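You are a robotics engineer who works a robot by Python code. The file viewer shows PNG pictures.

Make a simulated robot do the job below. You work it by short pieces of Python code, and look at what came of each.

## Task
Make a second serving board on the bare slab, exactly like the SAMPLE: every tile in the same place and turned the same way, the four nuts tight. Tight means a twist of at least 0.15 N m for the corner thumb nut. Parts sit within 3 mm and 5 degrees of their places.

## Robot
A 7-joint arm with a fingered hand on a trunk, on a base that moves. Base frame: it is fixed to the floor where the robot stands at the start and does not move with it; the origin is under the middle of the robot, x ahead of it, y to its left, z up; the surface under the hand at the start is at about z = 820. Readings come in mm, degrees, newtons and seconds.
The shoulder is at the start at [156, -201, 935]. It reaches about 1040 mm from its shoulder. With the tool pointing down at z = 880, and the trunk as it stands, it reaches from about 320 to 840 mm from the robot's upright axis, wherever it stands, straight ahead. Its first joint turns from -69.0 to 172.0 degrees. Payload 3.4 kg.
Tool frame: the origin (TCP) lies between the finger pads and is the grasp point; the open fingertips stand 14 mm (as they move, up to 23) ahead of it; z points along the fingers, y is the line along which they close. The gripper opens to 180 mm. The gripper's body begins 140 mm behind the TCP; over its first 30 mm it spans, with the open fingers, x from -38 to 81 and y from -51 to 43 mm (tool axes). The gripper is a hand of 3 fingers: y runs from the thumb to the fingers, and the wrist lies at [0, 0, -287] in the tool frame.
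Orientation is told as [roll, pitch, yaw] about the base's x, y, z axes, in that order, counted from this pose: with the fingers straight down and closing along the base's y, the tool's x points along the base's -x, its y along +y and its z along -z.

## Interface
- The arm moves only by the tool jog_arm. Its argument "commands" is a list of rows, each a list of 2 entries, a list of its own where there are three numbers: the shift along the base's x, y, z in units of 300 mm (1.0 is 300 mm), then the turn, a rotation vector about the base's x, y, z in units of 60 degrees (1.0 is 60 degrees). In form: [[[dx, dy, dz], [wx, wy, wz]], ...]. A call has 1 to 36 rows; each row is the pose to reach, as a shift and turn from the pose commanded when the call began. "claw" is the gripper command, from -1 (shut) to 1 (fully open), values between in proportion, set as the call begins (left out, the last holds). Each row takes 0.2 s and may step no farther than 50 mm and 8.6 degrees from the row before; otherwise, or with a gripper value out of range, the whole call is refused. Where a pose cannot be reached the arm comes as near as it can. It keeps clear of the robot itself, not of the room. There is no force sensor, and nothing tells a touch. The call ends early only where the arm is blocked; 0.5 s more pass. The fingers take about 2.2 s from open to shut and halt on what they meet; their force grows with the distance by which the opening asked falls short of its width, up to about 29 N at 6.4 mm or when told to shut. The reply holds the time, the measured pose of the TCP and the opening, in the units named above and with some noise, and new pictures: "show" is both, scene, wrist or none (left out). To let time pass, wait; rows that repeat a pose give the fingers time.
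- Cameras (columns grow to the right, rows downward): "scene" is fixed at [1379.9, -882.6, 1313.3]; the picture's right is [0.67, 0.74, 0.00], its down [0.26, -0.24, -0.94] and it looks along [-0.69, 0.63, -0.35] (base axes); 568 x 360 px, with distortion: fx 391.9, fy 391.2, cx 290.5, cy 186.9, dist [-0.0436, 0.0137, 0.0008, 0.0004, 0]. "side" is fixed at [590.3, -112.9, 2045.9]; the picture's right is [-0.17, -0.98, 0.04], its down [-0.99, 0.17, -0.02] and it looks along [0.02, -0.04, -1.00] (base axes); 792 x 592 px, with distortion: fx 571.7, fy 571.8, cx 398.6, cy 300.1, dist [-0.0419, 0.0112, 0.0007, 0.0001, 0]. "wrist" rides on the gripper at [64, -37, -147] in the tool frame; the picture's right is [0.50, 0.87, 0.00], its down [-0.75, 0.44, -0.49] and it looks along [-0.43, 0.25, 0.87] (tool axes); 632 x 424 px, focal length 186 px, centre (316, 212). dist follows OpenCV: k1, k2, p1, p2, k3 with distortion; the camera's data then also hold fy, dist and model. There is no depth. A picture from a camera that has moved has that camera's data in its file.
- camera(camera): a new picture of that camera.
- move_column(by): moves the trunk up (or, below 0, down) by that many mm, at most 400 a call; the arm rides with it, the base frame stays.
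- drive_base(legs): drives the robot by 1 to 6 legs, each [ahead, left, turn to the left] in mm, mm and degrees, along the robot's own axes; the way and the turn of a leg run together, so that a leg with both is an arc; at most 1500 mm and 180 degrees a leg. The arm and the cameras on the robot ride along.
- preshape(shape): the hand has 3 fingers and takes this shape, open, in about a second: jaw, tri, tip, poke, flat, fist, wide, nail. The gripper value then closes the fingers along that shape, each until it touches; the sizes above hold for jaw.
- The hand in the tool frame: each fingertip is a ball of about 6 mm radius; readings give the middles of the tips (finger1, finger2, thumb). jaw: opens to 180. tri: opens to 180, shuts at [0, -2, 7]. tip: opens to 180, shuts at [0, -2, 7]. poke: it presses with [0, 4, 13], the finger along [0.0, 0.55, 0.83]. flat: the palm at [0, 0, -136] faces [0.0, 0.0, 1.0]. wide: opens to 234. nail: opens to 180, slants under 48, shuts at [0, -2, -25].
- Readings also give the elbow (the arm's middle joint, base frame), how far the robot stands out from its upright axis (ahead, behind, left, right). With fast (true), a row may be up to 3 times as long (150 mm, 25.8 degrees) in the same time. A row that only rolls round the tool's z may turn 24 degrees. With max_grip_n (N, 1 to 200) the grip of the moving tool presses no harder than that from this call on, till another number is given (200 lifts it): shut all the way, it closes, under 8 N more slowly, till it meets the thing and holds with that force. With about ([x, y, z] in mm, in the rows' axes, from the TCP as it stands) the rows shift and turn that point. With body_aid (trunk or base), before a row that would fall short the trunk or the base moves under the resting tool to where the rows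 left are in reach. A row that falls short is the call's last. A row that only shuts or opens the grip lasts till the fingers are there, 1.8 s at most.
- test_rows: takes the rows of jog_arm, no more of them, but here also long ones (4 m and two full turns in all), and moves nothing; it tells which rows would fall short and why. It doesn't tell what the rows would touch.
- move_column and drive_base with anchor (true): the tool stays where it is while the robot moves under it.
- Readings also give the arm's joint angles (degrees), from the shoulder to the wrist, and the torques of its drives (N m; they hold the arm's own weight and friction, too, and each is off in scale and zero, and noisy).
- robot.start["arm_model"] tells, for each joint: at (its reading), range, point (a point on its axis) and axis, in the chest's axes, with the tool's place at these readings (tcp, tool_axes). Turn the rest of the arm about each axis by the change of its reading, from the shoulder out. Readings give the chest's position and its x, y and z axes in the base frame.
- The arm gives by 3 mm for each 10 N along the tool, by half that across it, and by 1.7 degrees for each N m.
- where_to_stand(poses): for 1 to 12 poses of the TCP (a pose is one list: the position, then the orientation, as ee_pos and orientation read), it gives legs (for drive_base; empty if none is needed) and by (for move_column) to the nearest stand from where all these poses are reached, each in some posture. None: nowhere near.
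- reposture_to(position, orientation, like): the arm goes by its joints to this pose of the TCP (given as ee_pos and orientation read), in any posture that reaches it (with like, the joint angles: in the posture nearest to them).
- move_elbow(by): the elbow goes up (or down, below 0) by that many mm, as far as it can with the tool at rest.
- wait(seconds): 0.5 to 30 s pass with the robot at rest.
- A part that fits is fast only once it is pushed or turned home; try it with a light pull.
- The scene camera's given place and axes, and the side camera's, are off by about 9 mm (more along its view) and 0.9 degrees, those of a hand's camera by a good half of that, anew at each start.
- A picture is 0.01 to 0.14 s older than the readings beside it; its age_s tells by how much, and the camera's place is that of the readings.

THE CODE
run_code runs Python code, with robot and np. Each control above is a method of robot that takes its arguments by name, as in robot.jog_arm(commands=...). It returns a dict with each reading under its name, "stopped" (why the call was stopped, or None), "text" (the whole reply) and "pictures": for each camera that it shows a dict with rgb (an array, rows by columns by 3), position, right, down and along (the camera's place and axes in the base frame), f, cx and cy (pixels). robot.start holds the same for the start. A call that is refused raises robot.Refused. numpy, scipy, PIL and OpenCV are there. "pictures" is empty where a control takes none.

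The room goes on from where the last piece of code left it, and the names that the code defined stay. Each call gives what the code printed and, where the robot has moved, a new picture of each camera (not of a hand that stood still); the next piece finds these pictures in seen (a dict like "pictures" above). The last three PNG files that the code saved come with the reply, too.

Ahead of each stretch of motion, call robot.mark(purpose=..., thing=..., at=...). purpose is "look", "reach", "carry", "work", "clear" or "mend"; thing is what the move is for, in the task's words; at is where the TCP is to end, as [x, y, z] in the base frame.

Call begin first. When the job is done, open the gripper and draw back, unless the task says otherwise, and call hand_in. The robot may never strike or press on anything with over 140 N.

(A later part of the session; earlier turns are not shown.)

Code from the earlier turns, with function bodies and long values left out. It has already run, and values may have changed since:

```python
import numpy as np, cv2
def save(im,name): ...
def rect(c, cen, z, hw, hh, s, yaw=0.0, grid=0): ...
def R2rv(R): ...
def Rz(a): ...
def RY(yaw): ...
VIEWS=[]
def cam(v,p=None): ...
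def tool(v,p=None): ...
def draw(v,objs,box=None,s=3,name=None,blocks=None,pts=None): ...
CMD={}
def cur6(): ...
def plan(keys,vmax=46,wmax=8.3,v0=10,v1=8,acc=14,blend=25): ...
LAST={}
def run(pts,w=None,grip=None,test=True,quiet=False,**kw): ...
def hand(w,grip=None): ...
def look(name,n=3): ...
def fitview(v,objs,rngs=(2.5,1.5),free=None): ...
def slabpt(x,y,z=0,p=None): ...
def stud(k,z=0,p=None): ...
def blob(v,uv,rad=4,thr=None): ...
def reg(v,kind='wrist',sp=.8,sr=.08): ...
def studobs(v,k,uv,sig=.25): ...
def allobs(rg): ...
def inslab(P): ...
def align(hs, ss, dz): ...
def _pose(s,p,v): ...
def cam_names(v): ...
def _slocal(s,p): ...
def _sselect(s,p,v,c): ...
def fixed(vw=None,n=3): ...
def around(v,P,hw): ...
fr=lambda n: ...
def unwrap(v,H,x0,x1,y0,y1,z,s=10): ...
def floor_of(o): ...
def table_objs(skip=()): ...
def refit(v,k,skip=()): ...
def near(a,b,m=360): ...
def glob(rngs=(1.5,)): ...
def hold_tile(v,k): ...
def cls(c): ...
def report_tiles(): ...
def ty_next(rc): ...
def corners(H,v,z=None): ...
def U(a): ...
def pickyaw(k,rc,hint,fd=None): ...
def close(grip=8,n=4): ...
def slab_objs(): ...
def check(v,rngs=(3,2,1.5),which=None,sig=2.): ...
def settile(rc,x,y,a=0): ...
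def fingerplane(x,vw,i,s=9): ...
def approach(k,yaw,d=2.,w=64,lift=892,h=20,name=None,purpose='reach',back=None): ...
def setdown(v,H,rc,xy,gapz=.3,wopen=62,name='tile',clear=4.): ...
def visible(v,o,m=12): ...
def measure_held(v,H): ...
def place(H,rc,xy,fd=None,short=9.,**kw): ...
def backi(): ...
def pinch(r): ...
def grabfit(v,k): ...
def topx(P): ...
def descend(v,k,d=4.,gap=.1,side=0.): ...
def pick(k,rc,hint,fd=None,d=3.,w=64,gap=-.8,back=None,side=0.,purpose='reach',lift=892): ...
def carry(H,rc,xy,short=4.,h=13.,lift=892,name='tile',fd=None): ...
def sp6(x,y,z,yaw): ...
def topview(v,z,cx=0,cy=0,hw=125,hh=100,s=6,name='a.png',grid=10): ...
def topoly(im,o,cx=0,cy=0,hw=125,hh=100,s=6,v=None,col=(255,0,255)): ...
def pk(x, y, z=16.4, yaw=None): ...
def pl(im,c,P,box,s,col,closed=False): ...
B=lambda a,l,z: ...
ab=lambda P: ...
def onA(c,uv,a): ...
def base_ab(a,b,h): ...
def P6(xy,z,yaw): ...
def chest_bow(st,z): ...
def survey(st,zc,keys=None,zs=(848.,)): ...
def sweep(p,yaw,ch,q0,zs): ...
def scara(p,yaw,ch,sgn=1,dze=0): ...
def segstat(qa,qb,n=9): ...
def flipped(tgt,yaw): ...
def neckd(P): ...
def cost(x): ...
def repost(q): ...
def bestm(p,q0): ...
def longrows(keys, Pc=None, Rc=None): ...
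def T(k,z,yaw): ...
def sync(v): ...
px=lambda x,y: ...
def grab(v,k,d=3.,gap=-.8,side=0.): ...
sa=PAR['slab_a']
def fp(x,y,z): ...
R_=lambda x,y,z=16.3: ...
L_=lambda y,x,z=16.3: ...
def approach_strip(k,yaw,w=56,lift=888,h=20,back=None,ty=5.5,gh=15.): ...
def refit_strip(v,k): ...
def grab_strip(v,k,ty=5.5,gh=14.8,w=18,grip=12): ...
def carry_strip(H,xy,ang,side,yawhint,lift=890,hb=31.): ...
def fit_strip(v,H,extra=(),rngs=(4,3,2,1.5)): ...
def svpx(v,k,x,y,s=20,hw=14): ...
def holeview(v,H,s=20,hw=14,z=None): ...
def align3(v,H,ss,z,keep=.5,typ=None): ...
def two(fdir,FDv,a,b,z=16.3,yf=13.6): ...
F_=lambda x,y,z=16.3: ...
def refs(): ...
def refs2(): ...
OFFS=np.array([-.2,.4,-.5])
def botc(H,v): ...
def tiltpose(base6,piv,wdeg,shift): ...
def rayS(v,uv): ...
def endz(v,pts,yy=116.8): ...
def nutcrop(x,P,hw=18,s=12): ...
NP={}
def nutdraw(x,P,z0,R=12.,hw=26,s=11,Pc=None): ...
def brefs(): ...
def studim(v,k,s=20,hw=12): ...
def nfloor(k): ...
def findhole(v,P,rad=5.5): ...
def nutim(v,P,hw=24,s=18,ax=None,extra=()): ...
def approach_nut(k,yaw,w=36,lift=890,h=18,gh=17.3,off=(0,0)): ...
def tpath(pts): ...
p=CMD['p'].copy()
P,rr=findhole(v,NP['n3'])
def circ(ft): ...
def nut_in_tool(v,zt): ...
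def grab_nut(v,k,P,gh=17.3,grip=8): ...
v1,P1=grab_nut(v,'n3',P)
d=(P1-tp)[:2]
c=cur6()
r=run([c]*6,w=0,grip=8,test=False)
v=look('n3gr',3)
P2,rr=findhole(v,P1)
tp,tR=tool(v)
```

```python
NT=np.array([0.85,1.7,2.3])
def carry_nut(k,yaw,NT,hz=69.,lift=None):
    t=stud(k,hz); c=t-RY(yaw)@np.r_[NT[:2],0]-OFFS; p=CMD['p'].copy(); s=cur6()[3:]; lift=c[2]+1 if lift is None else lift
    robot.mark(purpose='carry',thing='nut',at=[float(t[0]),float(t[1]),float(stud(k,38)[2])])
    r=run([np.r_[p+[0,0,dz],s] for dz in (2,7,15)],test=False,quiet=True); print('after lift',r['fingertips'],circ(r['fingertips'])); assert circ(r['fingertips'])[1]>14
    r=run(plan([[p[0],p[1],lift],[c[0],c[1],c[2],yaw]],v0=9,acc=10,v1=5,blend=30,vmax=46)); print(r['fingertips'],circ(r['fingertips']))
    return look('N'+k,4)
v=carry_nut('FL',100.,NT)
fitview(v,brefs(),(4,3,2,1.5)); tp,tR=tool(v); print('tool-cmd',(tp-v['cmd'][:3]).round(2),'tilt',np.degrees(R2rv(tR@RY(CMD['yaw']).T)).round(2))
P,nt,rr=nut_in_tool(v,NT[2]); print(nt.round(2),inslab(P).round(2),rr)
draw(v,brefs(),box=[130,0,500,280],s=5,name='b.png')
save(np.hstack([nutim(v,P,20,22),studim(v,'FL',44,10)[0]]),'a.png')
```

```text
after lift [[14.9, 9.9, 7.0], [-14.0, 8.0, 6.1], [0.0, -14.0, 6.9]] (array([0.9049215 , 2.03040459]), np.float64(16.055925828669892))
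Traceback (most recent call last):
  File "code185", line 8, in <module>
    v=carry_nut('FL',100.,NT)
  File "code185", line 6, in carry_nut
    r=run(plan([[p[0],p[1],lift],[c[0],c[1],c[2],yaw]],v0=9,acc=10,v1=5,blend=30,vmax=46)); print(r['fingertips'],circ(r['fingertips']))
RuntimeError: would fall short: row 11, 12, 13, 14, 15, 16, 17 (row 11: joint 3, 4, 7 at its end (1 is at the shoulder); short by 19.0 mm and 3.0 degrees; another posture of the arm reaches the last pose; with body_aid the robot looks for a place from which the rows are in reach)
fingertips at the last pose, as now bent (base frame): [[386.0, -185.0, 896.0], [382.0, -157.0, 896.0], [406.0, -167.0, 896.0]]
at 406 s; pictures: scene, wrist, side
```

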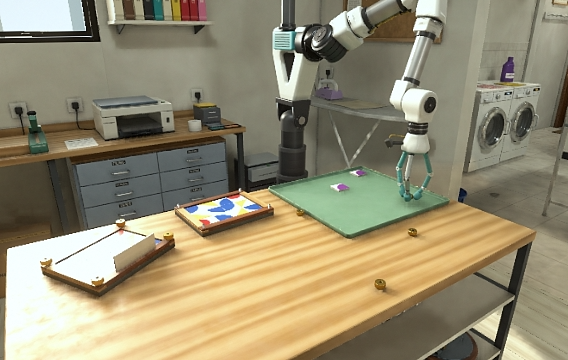

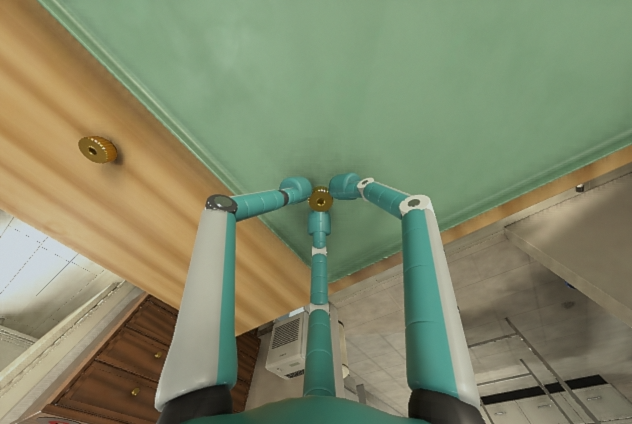

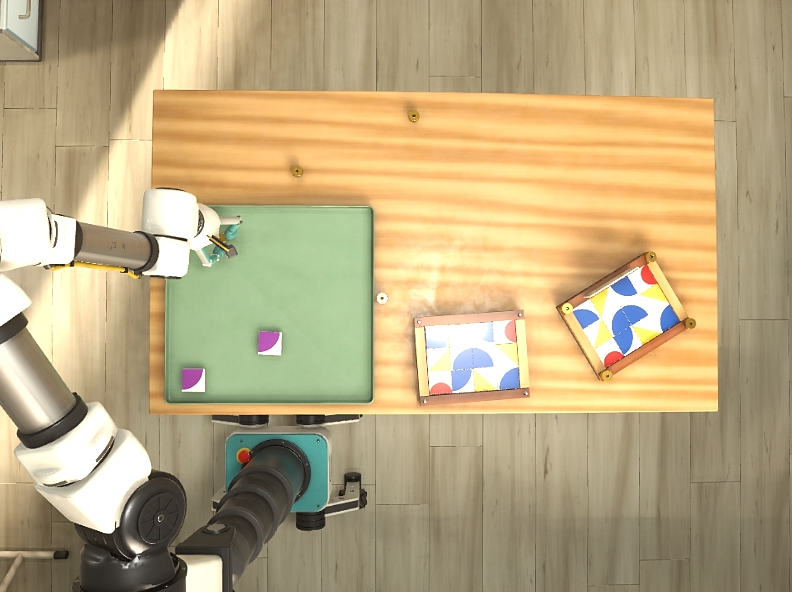

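```python
p=CMD['p'].copy(); print(LAST['r']['joint angles'])
def nutpath(k,yaw,via,hz=69.):
    t=stud(k,hz); c=t-RY(yaw)@np.r_[NT[:2],0]-OFFS; p=CMD['p']; lift=c[2]+1
    P_=np.array([p[:2]]+[a[:2] for a in via]+[c[:2]]); s=np.r_[0,np.cumsum(np.linalg.norm(np.diff(P_,axis=0),axis=1))]; s/=s[-1]
    vv=[[a[0],a[1],lift,CMD['yaw']+(yaw-CMD['yaw'])*f] for a,f in zip(via,s[1:])]
    return plan([[p[0],p[1],lift]]+vv+[[c[0],c[1],c[2],yaw]],v0=9,acc=10,v1=5,blend=60 if via else 30,vmax=46)
for k in('FL','RL'):
  for yaw in(100,70,30):
    for via in([],[[700,-50]],[[760,-80]],[[800,-50],[620,-200]]):
        pts=nutpath(k,yaw,via); print(k,yaw,via,len(pts),tpath(pts)[:110])
```

```text
[-31.9, 129.5, -72.9, 128.9, 103.6, 19.3, -27.4]
FL 100 [] 17 would fall short: row 11, 12, 13, 14, 15, 16, 17 (row 11: joint 3, 4, 7 at its end (1 is at the shoulder); sho
FL 100 [[700, -50]] 18 every row is in reach
FL 100 [[760, -80]] 19 every row is in reach
FL 100 [[800, -50], [620, -200]] 20 every row is in reach
FL 70 [] 17 would fall short: row 11, 12, 13, 14, 15, 16, 17 (row 11: joint 2, 3 at its end (1 is at the shoulder); short 
FL 70 [[700, -50]] 18 every row is in reach
FL 70 [[760, -80]] 19 every row is in reach
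FL 70 [[800, -50], [620, -200]] 20 every row is in reach
FL 30 [] 17 would fall short: row 11, 12, 13, 14, 15, 16, 17 (row 11: joint 2, 3 at its end (1 is at the shoulder); short 
FL 30 [[700, -50]] 18 every row is in reach
FL 30 [[760, -80]] 19 every row is in reach
FL 30 [[800, -50], [620, -200]] 20 every row is in reach
RL 100 [] 16 every row is in reach
RL 100 [[700, -50]] 16 every row is in reach
RL 100 [[760, -80]] 16 every row is in reach
RL 100 [[800, -50], [620, -200]] 17 every row is in reach
RL 70 [] 15 every row is in reach
RL 70 [[700, -50]] 15 every row is in reach
RL 70 [[760, -80]] 16 every row is in reach
RL 70 [[800, -50], [620, -200]] 17 every row is in reach
RL 30 [] 15 every row is in reach
RL 30 [[700, -50]] 15 every row is in reach
RL 30 [[760, -80]] 16 every row is in reach
RL 30 [[800, -50], [620, -200]] 17 every row is in reach
at 406 s; pictures: scene, wrist, side
```

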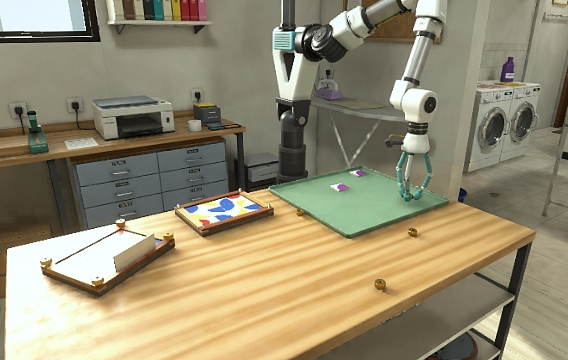

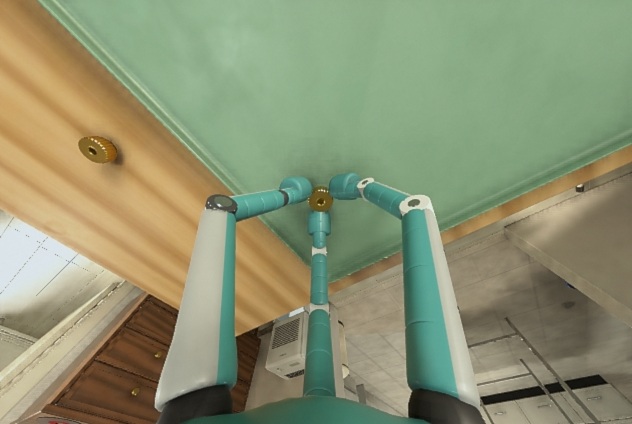

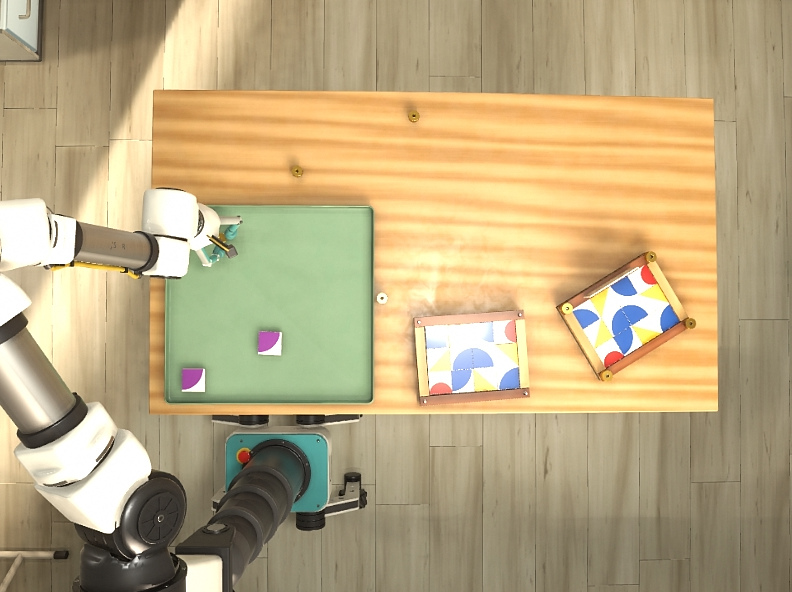

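```python
def hover_report(v,k,NT):
    fitview(v,brefs(),(4,3,2,1.5)); tp,tR=tool(v); print('tool-cmd',(tp-v['cmd'][:3]).round(2),'tilt',np.degrees(R2rv(tR@RY(CMD['yaw']).T)).round(2),'tool in slab',inslab(tp).round(2))
    P,nt,rr=nut_in_tool(v,NT[2]); print('nut in tool',nt.round(2),'in slab',inslab(P).round(2),'r %.2f'%rr); return P,nt
r=run(nutpath('FL',100.,[[730,-70]])); print(r['fingertips'],circ(r['fingertips']))
v=look('NFL',4); P,nt=hover_report(v,'FL',NT)
draw(v,brefs(),box=[130,0,500,280],s=5,name='b.png')
save(np.hstack([nutim(v,P,20,22),studim(v,'FL',44,10)[0]]),'a.png')
```

```text
t 410.7 cmd [ 392.4 -169.5  902.7  100.     0.     0. ] err [-0.   1.2 -1.5] [ 0.  0. -0.] w 18.9 q [ -42   63 -123  130  111   95 -170] tau [-19.49, 9.52, -7.91, 5.84, 0.76, 0.0, -0.21]
[[14.5, 9.1, 7.2], [-13.5, 9.5, 6.6], [0.0, -14.0, 6.9]] (array([0.3936255 , 1.85378486]), np.float64(15.85867067056797))
tool-cmd [ 0.48 -0.32 -1.79] tilt [-0.02  0.06  0.29] tool in slab [-80.51 107.46  67.71]
nut in tool [0.93 1.98 2.3 ] in slab [-82.17 106.03  65.41] r 2.88
at 411 s; pictures: scene, wrist, side, b.png, a.png
```

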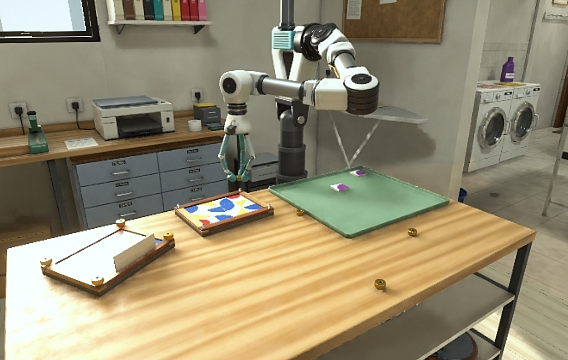

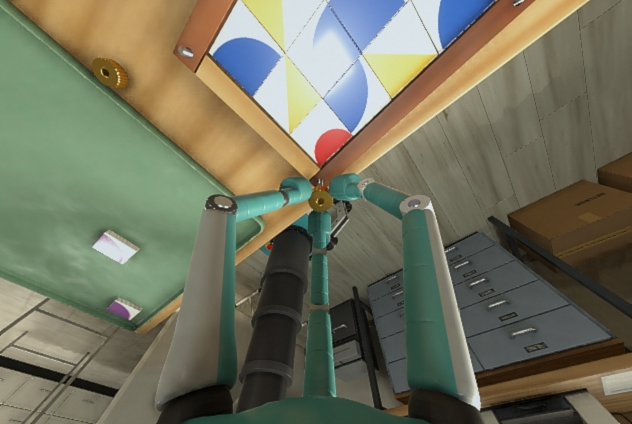

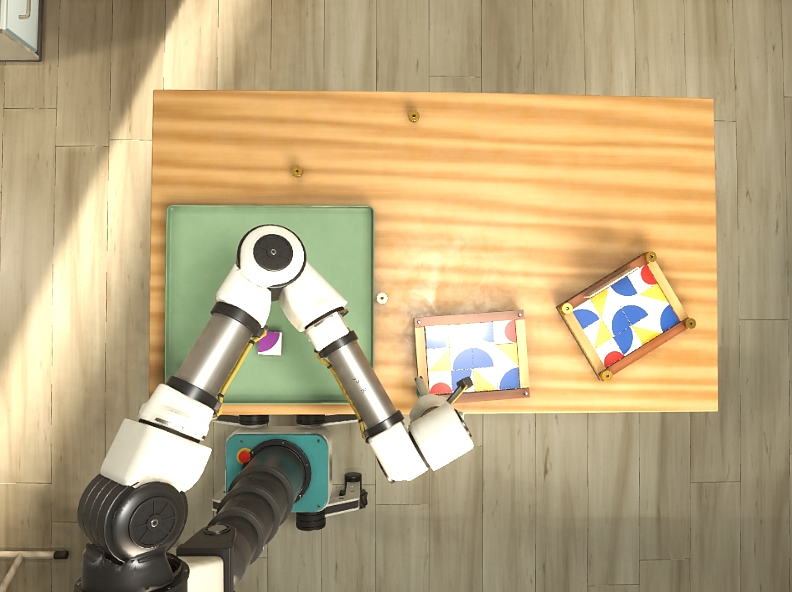

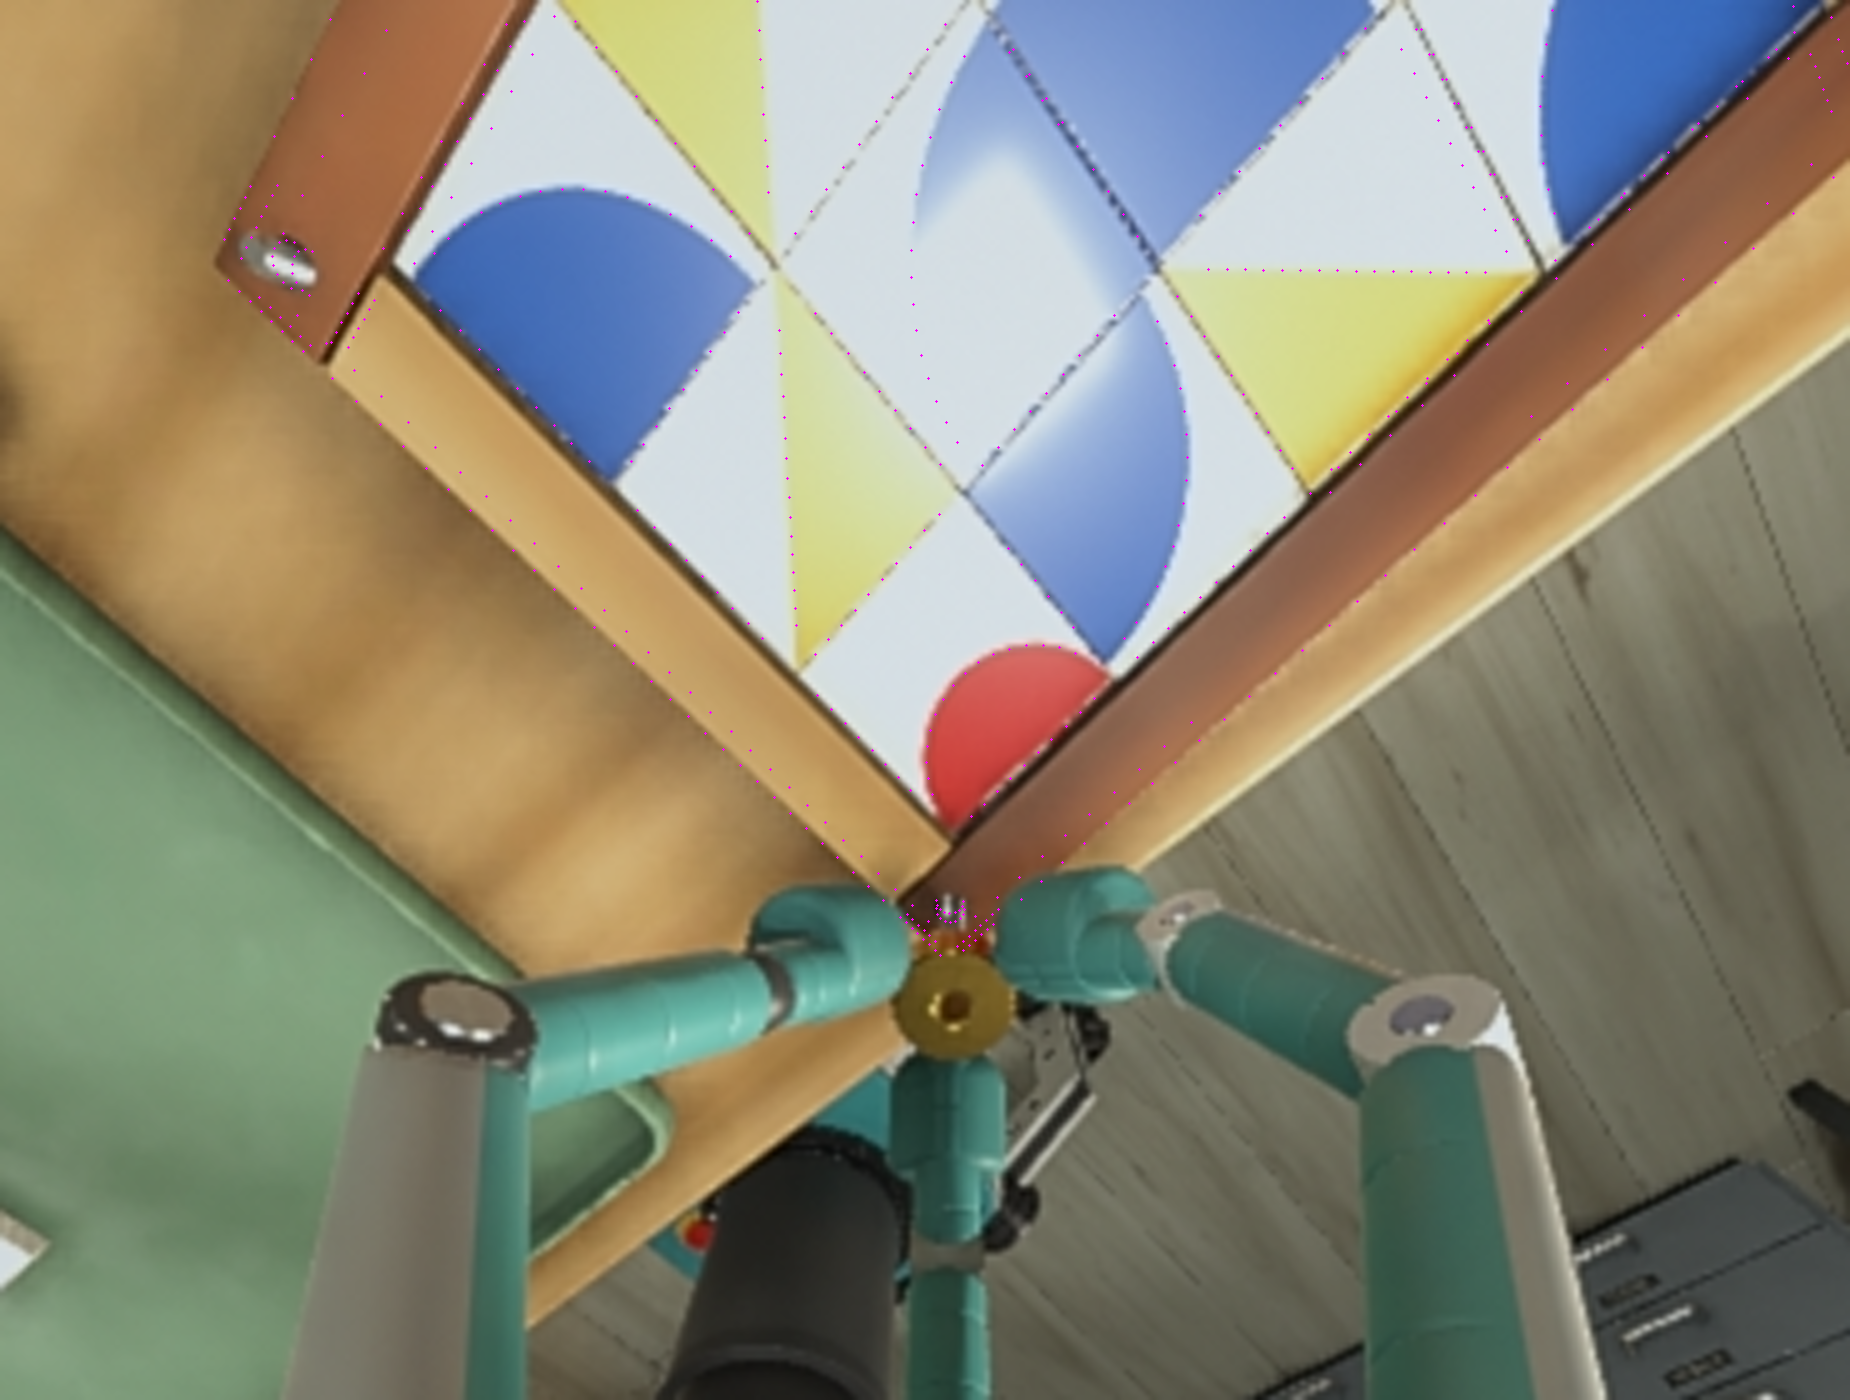

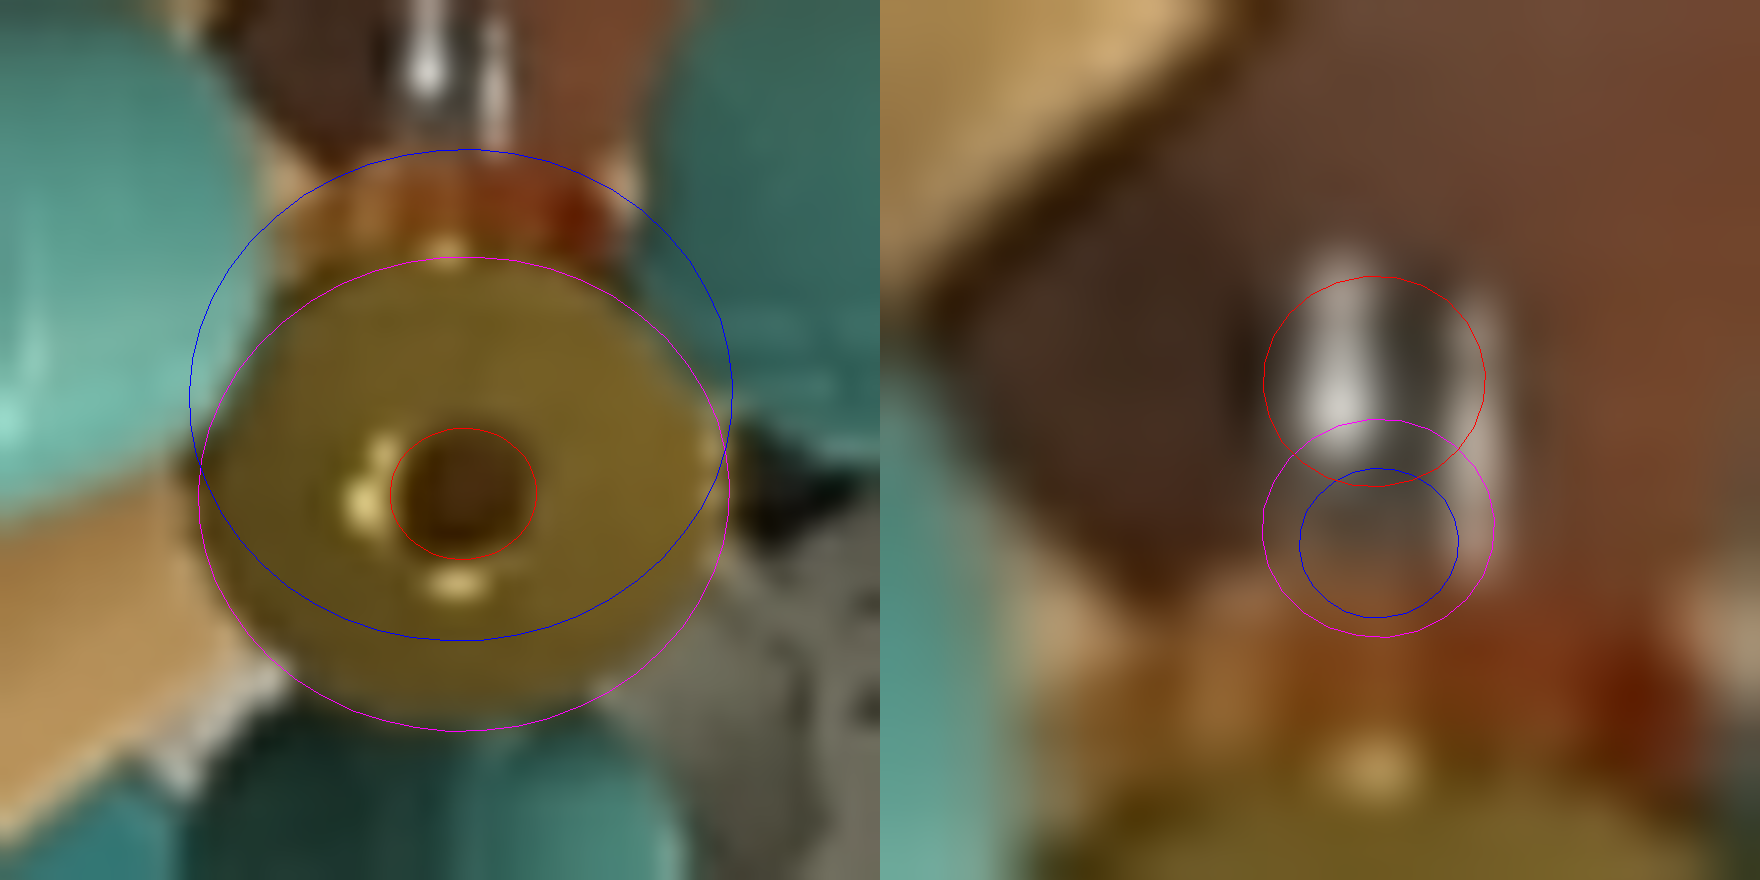

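```python
VN={x['name']:x for x in VIEWS}
ims=[]
for nm in [n for n in VN if n.startswith(('D1re','D1rf','D1rg','D1rh'))]:
    x=VN[nm]; fitview(x,[o for o in brefs() if o.n!='Df_'],(2,1.5)); 
    im=rect(cam(x),stud('FL')[:2],stud('FL',22.6)[2],8,8,28,sa,2); ims.append(im); print(nm,inslab(cam(x)['position']).round(0))
save(np.hstack(ims),'a.png')
```

```text
D1rel150 [-114.   66.  175.]
D1re153 [-114.   65.  175.]
D1rf156 [-85.  61. 182.]
D1rg157 [-84.  59. 181.]
D1rh158 [-121.   68.  192.]
at 411 s; pictures: none, as the robot has not moved
```

```python
save(np.hstack(ims[1:]),'a.png')
```

```text
at 411 s; pictures: a.png
```

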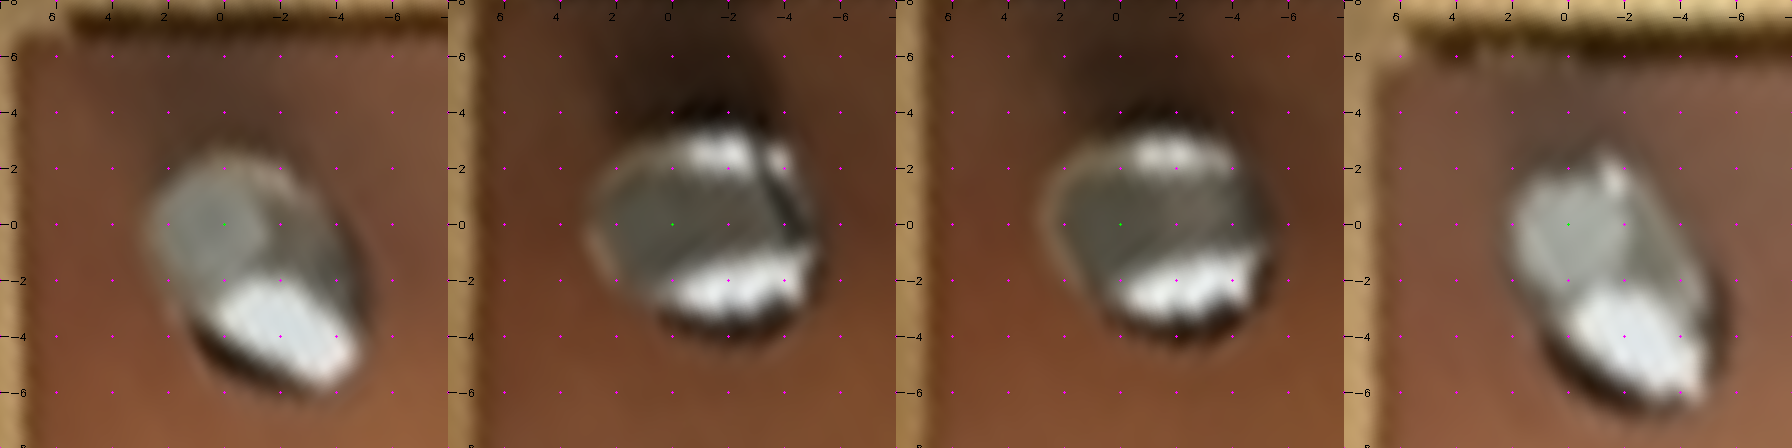

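```python
ST={'FL':(-82.9,107.0)}
def nut_to(v,k,nt,ztop,wz=1.):
    tp,tR=tool(v); P=tp+tR@nt; t=slabpt(*ST[k],ztop); d=t-P; print('shift',(d@Rz(sa)).round(2))
    return np.r_[v['cmd'][:3]+d,v['cmd'][3:]]
NT=np.array([.85,1.9,2.3])
c=nut_to(v,'FL',NT,40.6); z0=CMD['p'][2]
r=run([np.r_[c[:2],z0+(c[2]-z0)*f,c[3:]] for f in(.15,.4,.65,.85,.96,1)]); print(r['fingertips'],circ(r['fingertips']))
v=look('NFL',4); P,nt=hover_report(v,'FL',NT)
draw(v,brefs(),box=[130,0,500,280],s=5,name='b.png')
save(nutim(v,P,24,22),'a.png')
```

```text
shift [ -0.79   0.88 -24.81]
t 412.3 cmd [ 391.7 -168.6  877.9  100.     0.     0. ] err [-0.3 -0.   0. ] [ 0.  0. -0.] w 18.9 q [ -41   62 -122  128  114   93 -169] tau [-19.55, 9.43, -7.69, 6.07, 0.93, -0.01, -0.25]
[[14.5, 9.1, 7.2], [-13.5, 9.5, 6.6], [0.0, -14.0, 6.9]] (array([0.3936255 , 1.85378486]), np.float64(15.85867067056797))
tool-cmd [-0.36 -0.   -1.58] tilt [0.   0.07 0.28] tool in slab [-82.16 108.57  43.11]
nut in tool [0.98 1.97 2.3 ] in slab [-83.79 107.09  40.81] r 2.89
at 412 s; pictures: scene, wrist, side, b.png, a.png
```

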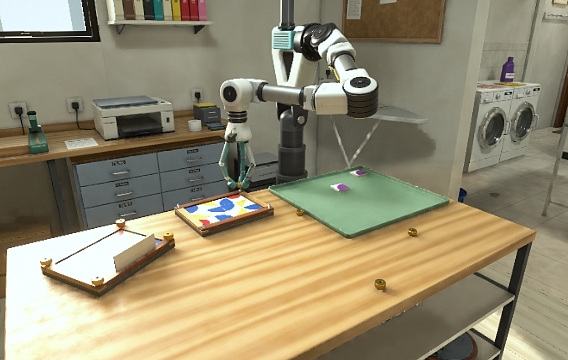

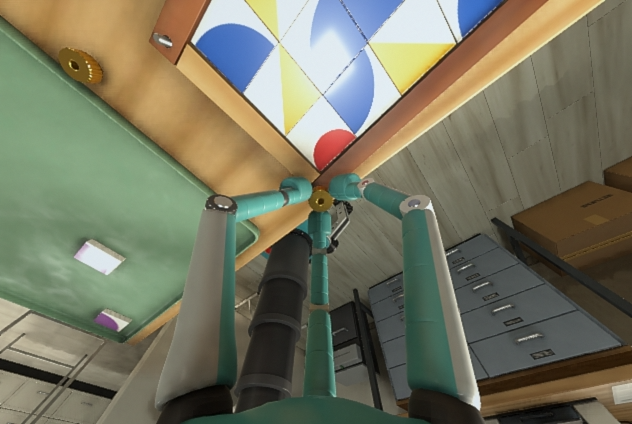

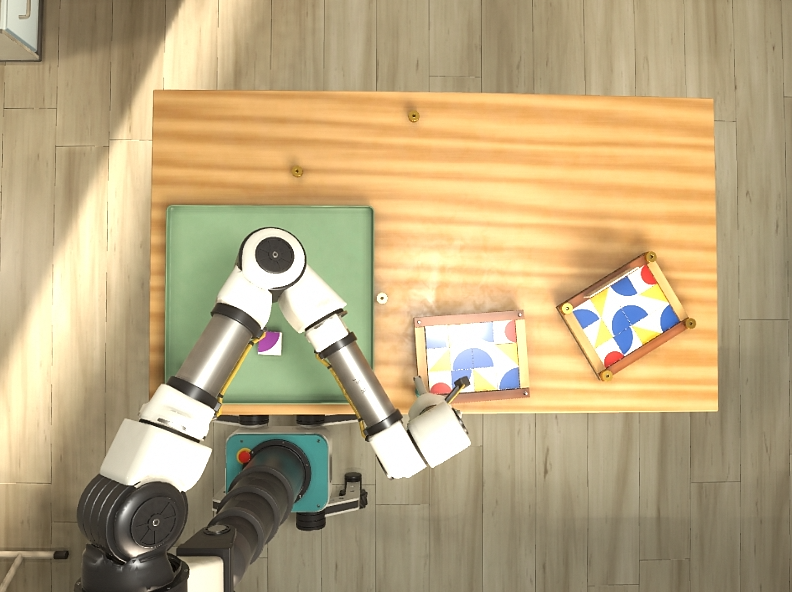

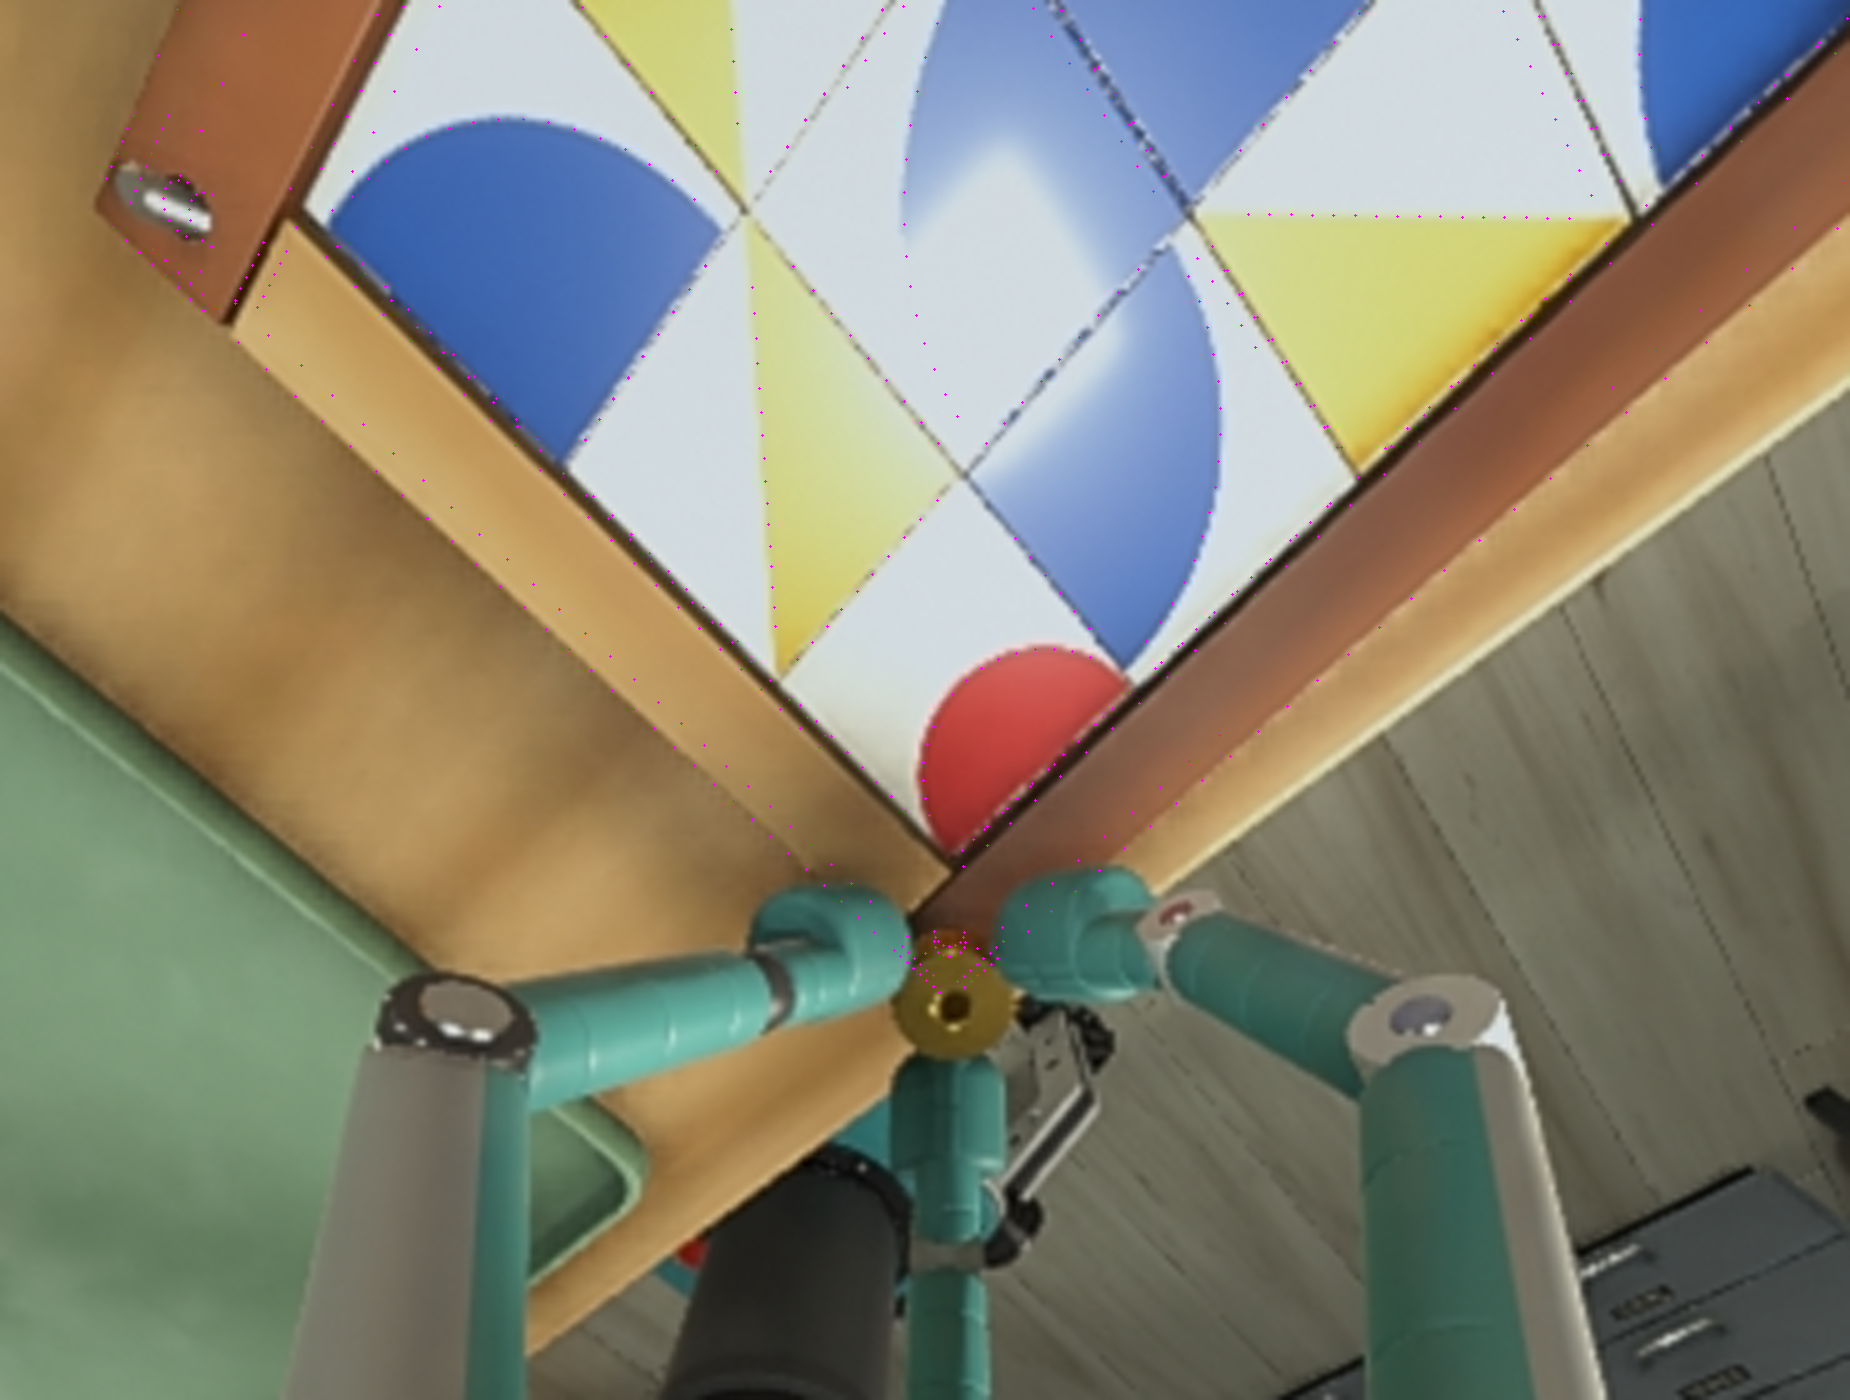

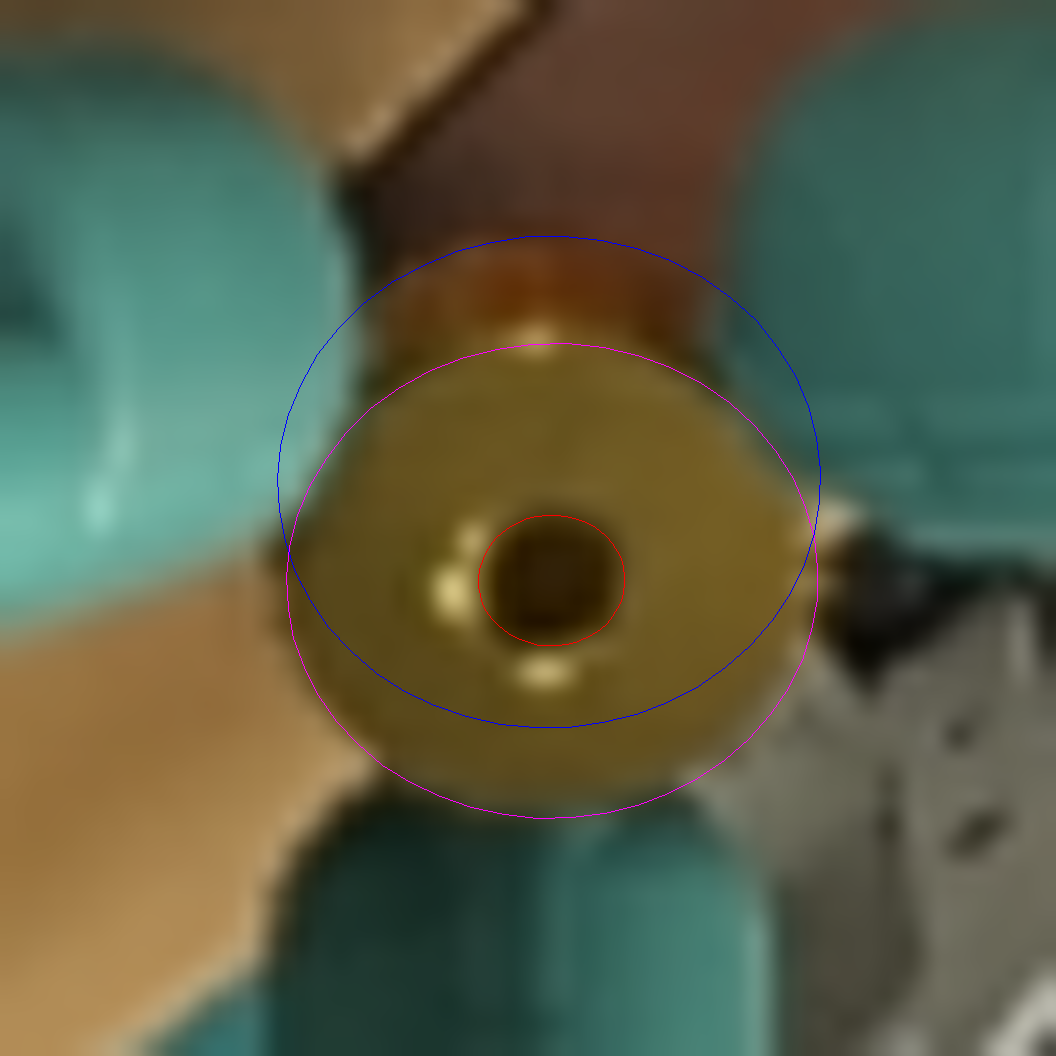

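```python
c=nut_to(v,'FL',NT,34.4); p=CMD['p'].copy(); c[:2]=p[:2]+.8*(c[:2]-p[:2]); z0=p[2]
r=run([np.r_[c[:2],z0+(c[2]-z0)*f,c[3:]] for f in(.15,.35,.55,.72,.88,1)]); print(r['fingertips'],circ(r['fingertips']))
v=look('NFL',4); P,nt=hover_report(v,'FL',NT)
save(nutim(v,P,24,22),'a.png')
```

```text
shift [ 0.86 -0.23 -6.41]
t 413.5 cmd [ 392.4 -168.8  871.4  100.     0.     0. ] err [ 0.2 -0.2  1.6] [0.1  0.02 0.  ] w 18.9 q [ -40   62 -121  128  115   92 -169] tau [-19.47, 8.48, -7.09, 5.65, 0.92, -0.01, -0.19]
[[14.3, 8.7, 7.2], [-13.5, 9.5, 6.6], [0.0, -14.0, 6.9]] (array([0.18807782, 1.73570428]), np.float64(15.736828221063643))
tool-cmd [ 0.47  0.03 -0.07] tilt [0.06 0.09 0.21] tool in slab [-80.65 108.49  38.2 ]
nut in tool [0.96 1.97 2.3 ] in slab [-82.29 107.04  35.9 ] r 2.88
at 414 s; pictures: scene, wrist, side, a.png
```

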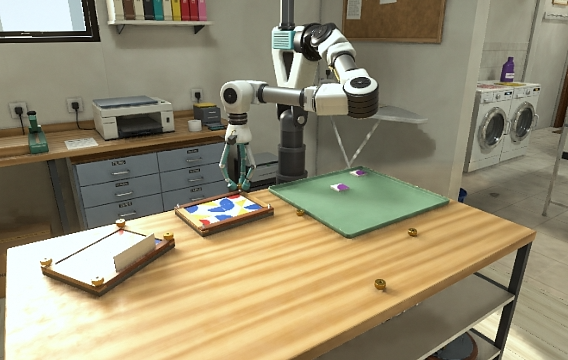

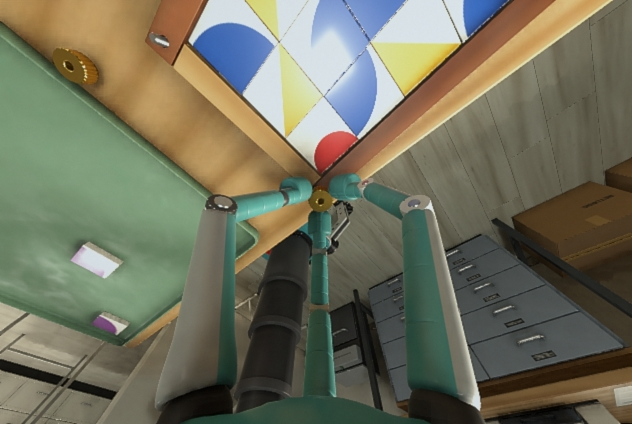

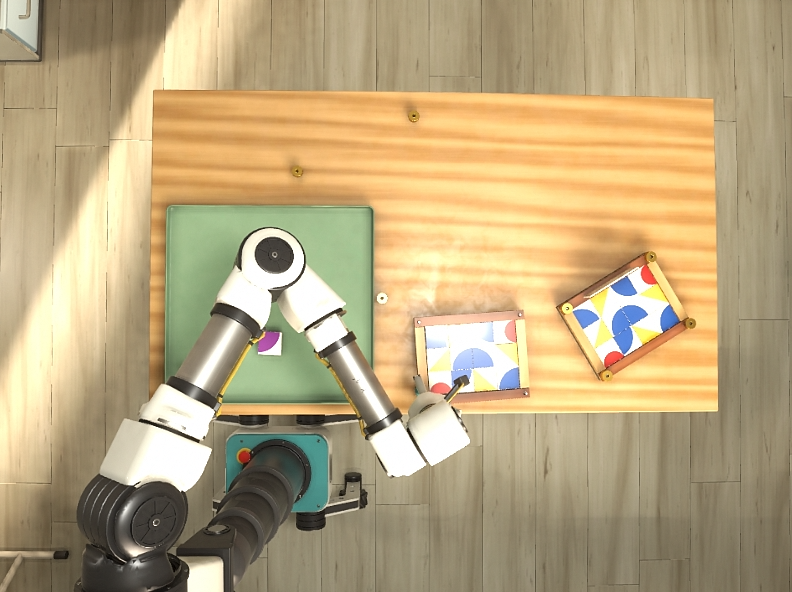

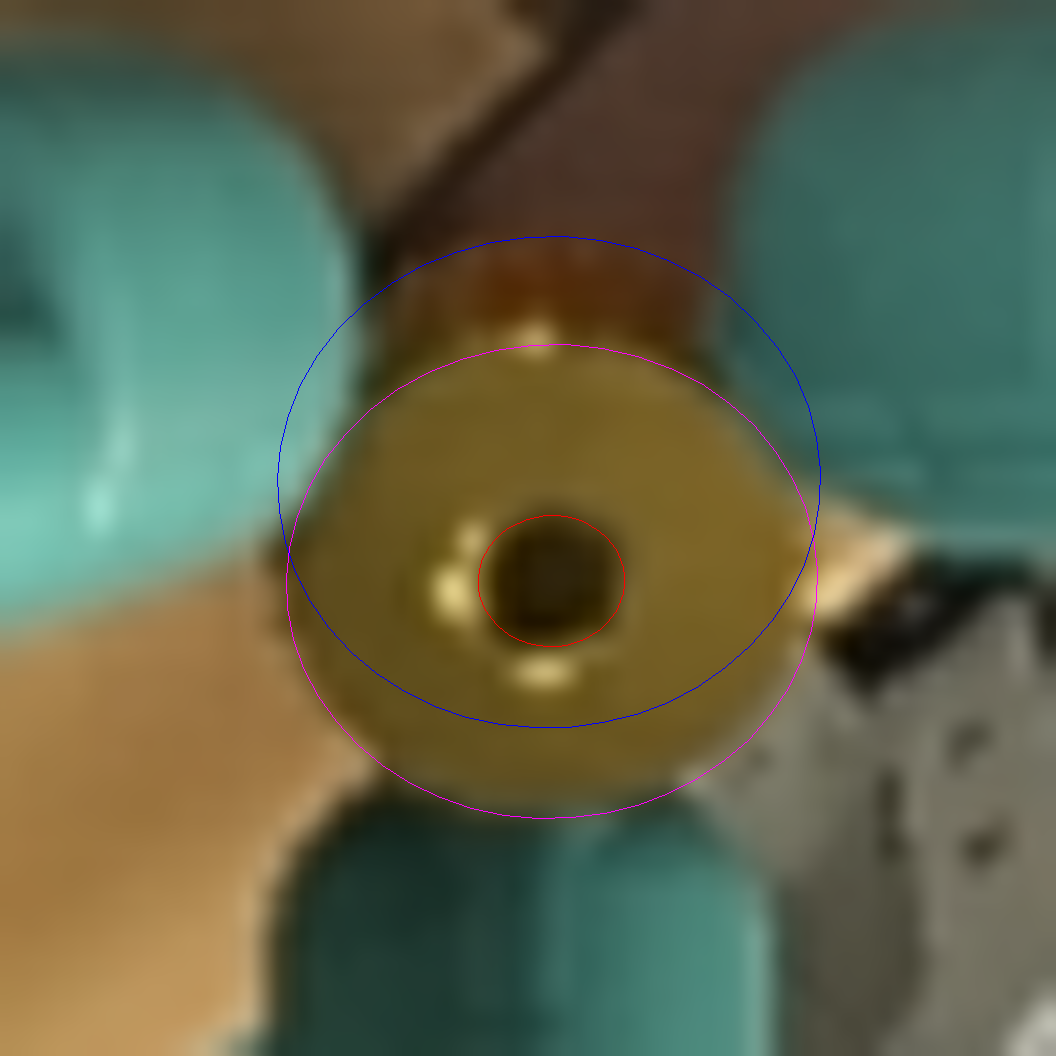

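```python
def spin(dyaw,nt=(0,0),dz=0.,dxy=(0,0),step=22.,w=None,grip=None,pre=0,ramp=(.35,.7),fast=None,quiet=False,post=0):
    """roll about the point nt (tool xy); dz, dxy are spread over the roll"""
    A=abs(dyaw); steps=[]; rem=A
    head=[step*x for x in ramp]; tail=head[::-1]
    if A>sum(head)*2+step*.5:
        n=int(np.ceil((A-2*sum(head))/step)); steps=head+[(A-2*sum(head))/n]*n+tail
    else:
        n=max(1,int(np.ceil(A/(step*.5)))); steps=[A/n]*n
    ang=np.sign(dyaw)*np.cumsum(steps); ang=np.r_[[0]*pre,ang,[ang[-1]]*post]
    y0=CMD['yaw']; p0=CMD['p'].copy(); o=RY(y0)@np.r_[nt[0],nt[1],0]; rows=[]
    for a in ang:
        f=a/dyaw; d=o-Rz(a)@o+np.r_[np.array(dxy)*min(1,3*f),dz*f]
        rows.append([[float(x) for x in d/300],[0.,0.,float(a/60)]])
    kw={}
    if w is not None: kw['claw']=-1. if w<=0 else float(w/90-1); CMD['w']=w
    if grip is not None: kw['max_grip_n']=grip
    try: r=robot.jog_arm(commands=rows,**kw) if not fast else robot.jog_arm(commands=rows,fast=True,**kw)
    except robot.Refused as e:
        print('refused:',str(e)[:200]); r=robot.jog_arm(commands=rows,fast=True,**kw)
    LAST['r']=r; CMD['p']=p0+d; CMD['yaw']=y0+dyaw; CMD['tilt']=(Rz(dyaw)@np.r_[CMD['tilt'],0])[:2]
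    if r['stopped']: print('STOPPED',r['stopped']); raise RuntimeError(r['text'][:600])
    if not quiet:
        c,rad=circ(r['fingertips'])
        print('t %.1f yaw %.0f'%(r['t'],CMD['yaw']),'err',(np.array(r['ee_pos'])-CMD['p']).round(1),'yawerr %.1f'%((r['orientation'][2]-CMD['yaw']+180)%360-180),'q',np.round(r['joint angles']).astype(int),'tau',r['joint torques'][3:],'tips',r['fingertips'],c.round(2),'%.2f'%rad)
    return r
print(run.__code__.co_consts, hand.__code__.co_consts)
robot.mark(purpose='work',thing='nut',at=[float(x) for x in CMD['p']])
r=spin(-170,NT,dz=-.4,dxy=(-.3,0),step=16)
v=look('NFL',4); P,nt=hover_report(v,'FL',NT)
save(nutim(v,P,24,22),'a.png')
```

```text
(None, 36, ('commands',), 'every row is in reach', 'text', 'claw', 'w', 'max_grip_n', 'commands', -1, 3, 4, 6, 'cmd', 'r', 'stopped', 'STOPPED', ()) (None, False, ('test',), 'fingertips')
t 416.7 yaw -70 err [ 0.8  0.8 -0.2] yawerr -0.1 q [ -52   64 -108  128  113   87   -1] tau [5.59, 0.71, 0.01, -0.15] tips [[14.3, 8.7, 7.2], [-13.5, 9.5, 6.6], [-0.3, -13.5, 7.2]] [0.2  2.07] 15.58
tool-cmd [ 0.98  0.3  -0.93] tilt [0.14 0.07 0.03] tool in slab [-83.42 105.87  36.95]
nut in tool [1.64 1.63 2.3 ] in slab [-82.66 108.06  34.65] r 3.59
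at 417 s; pictures: scene, wrist, side, a.png
```

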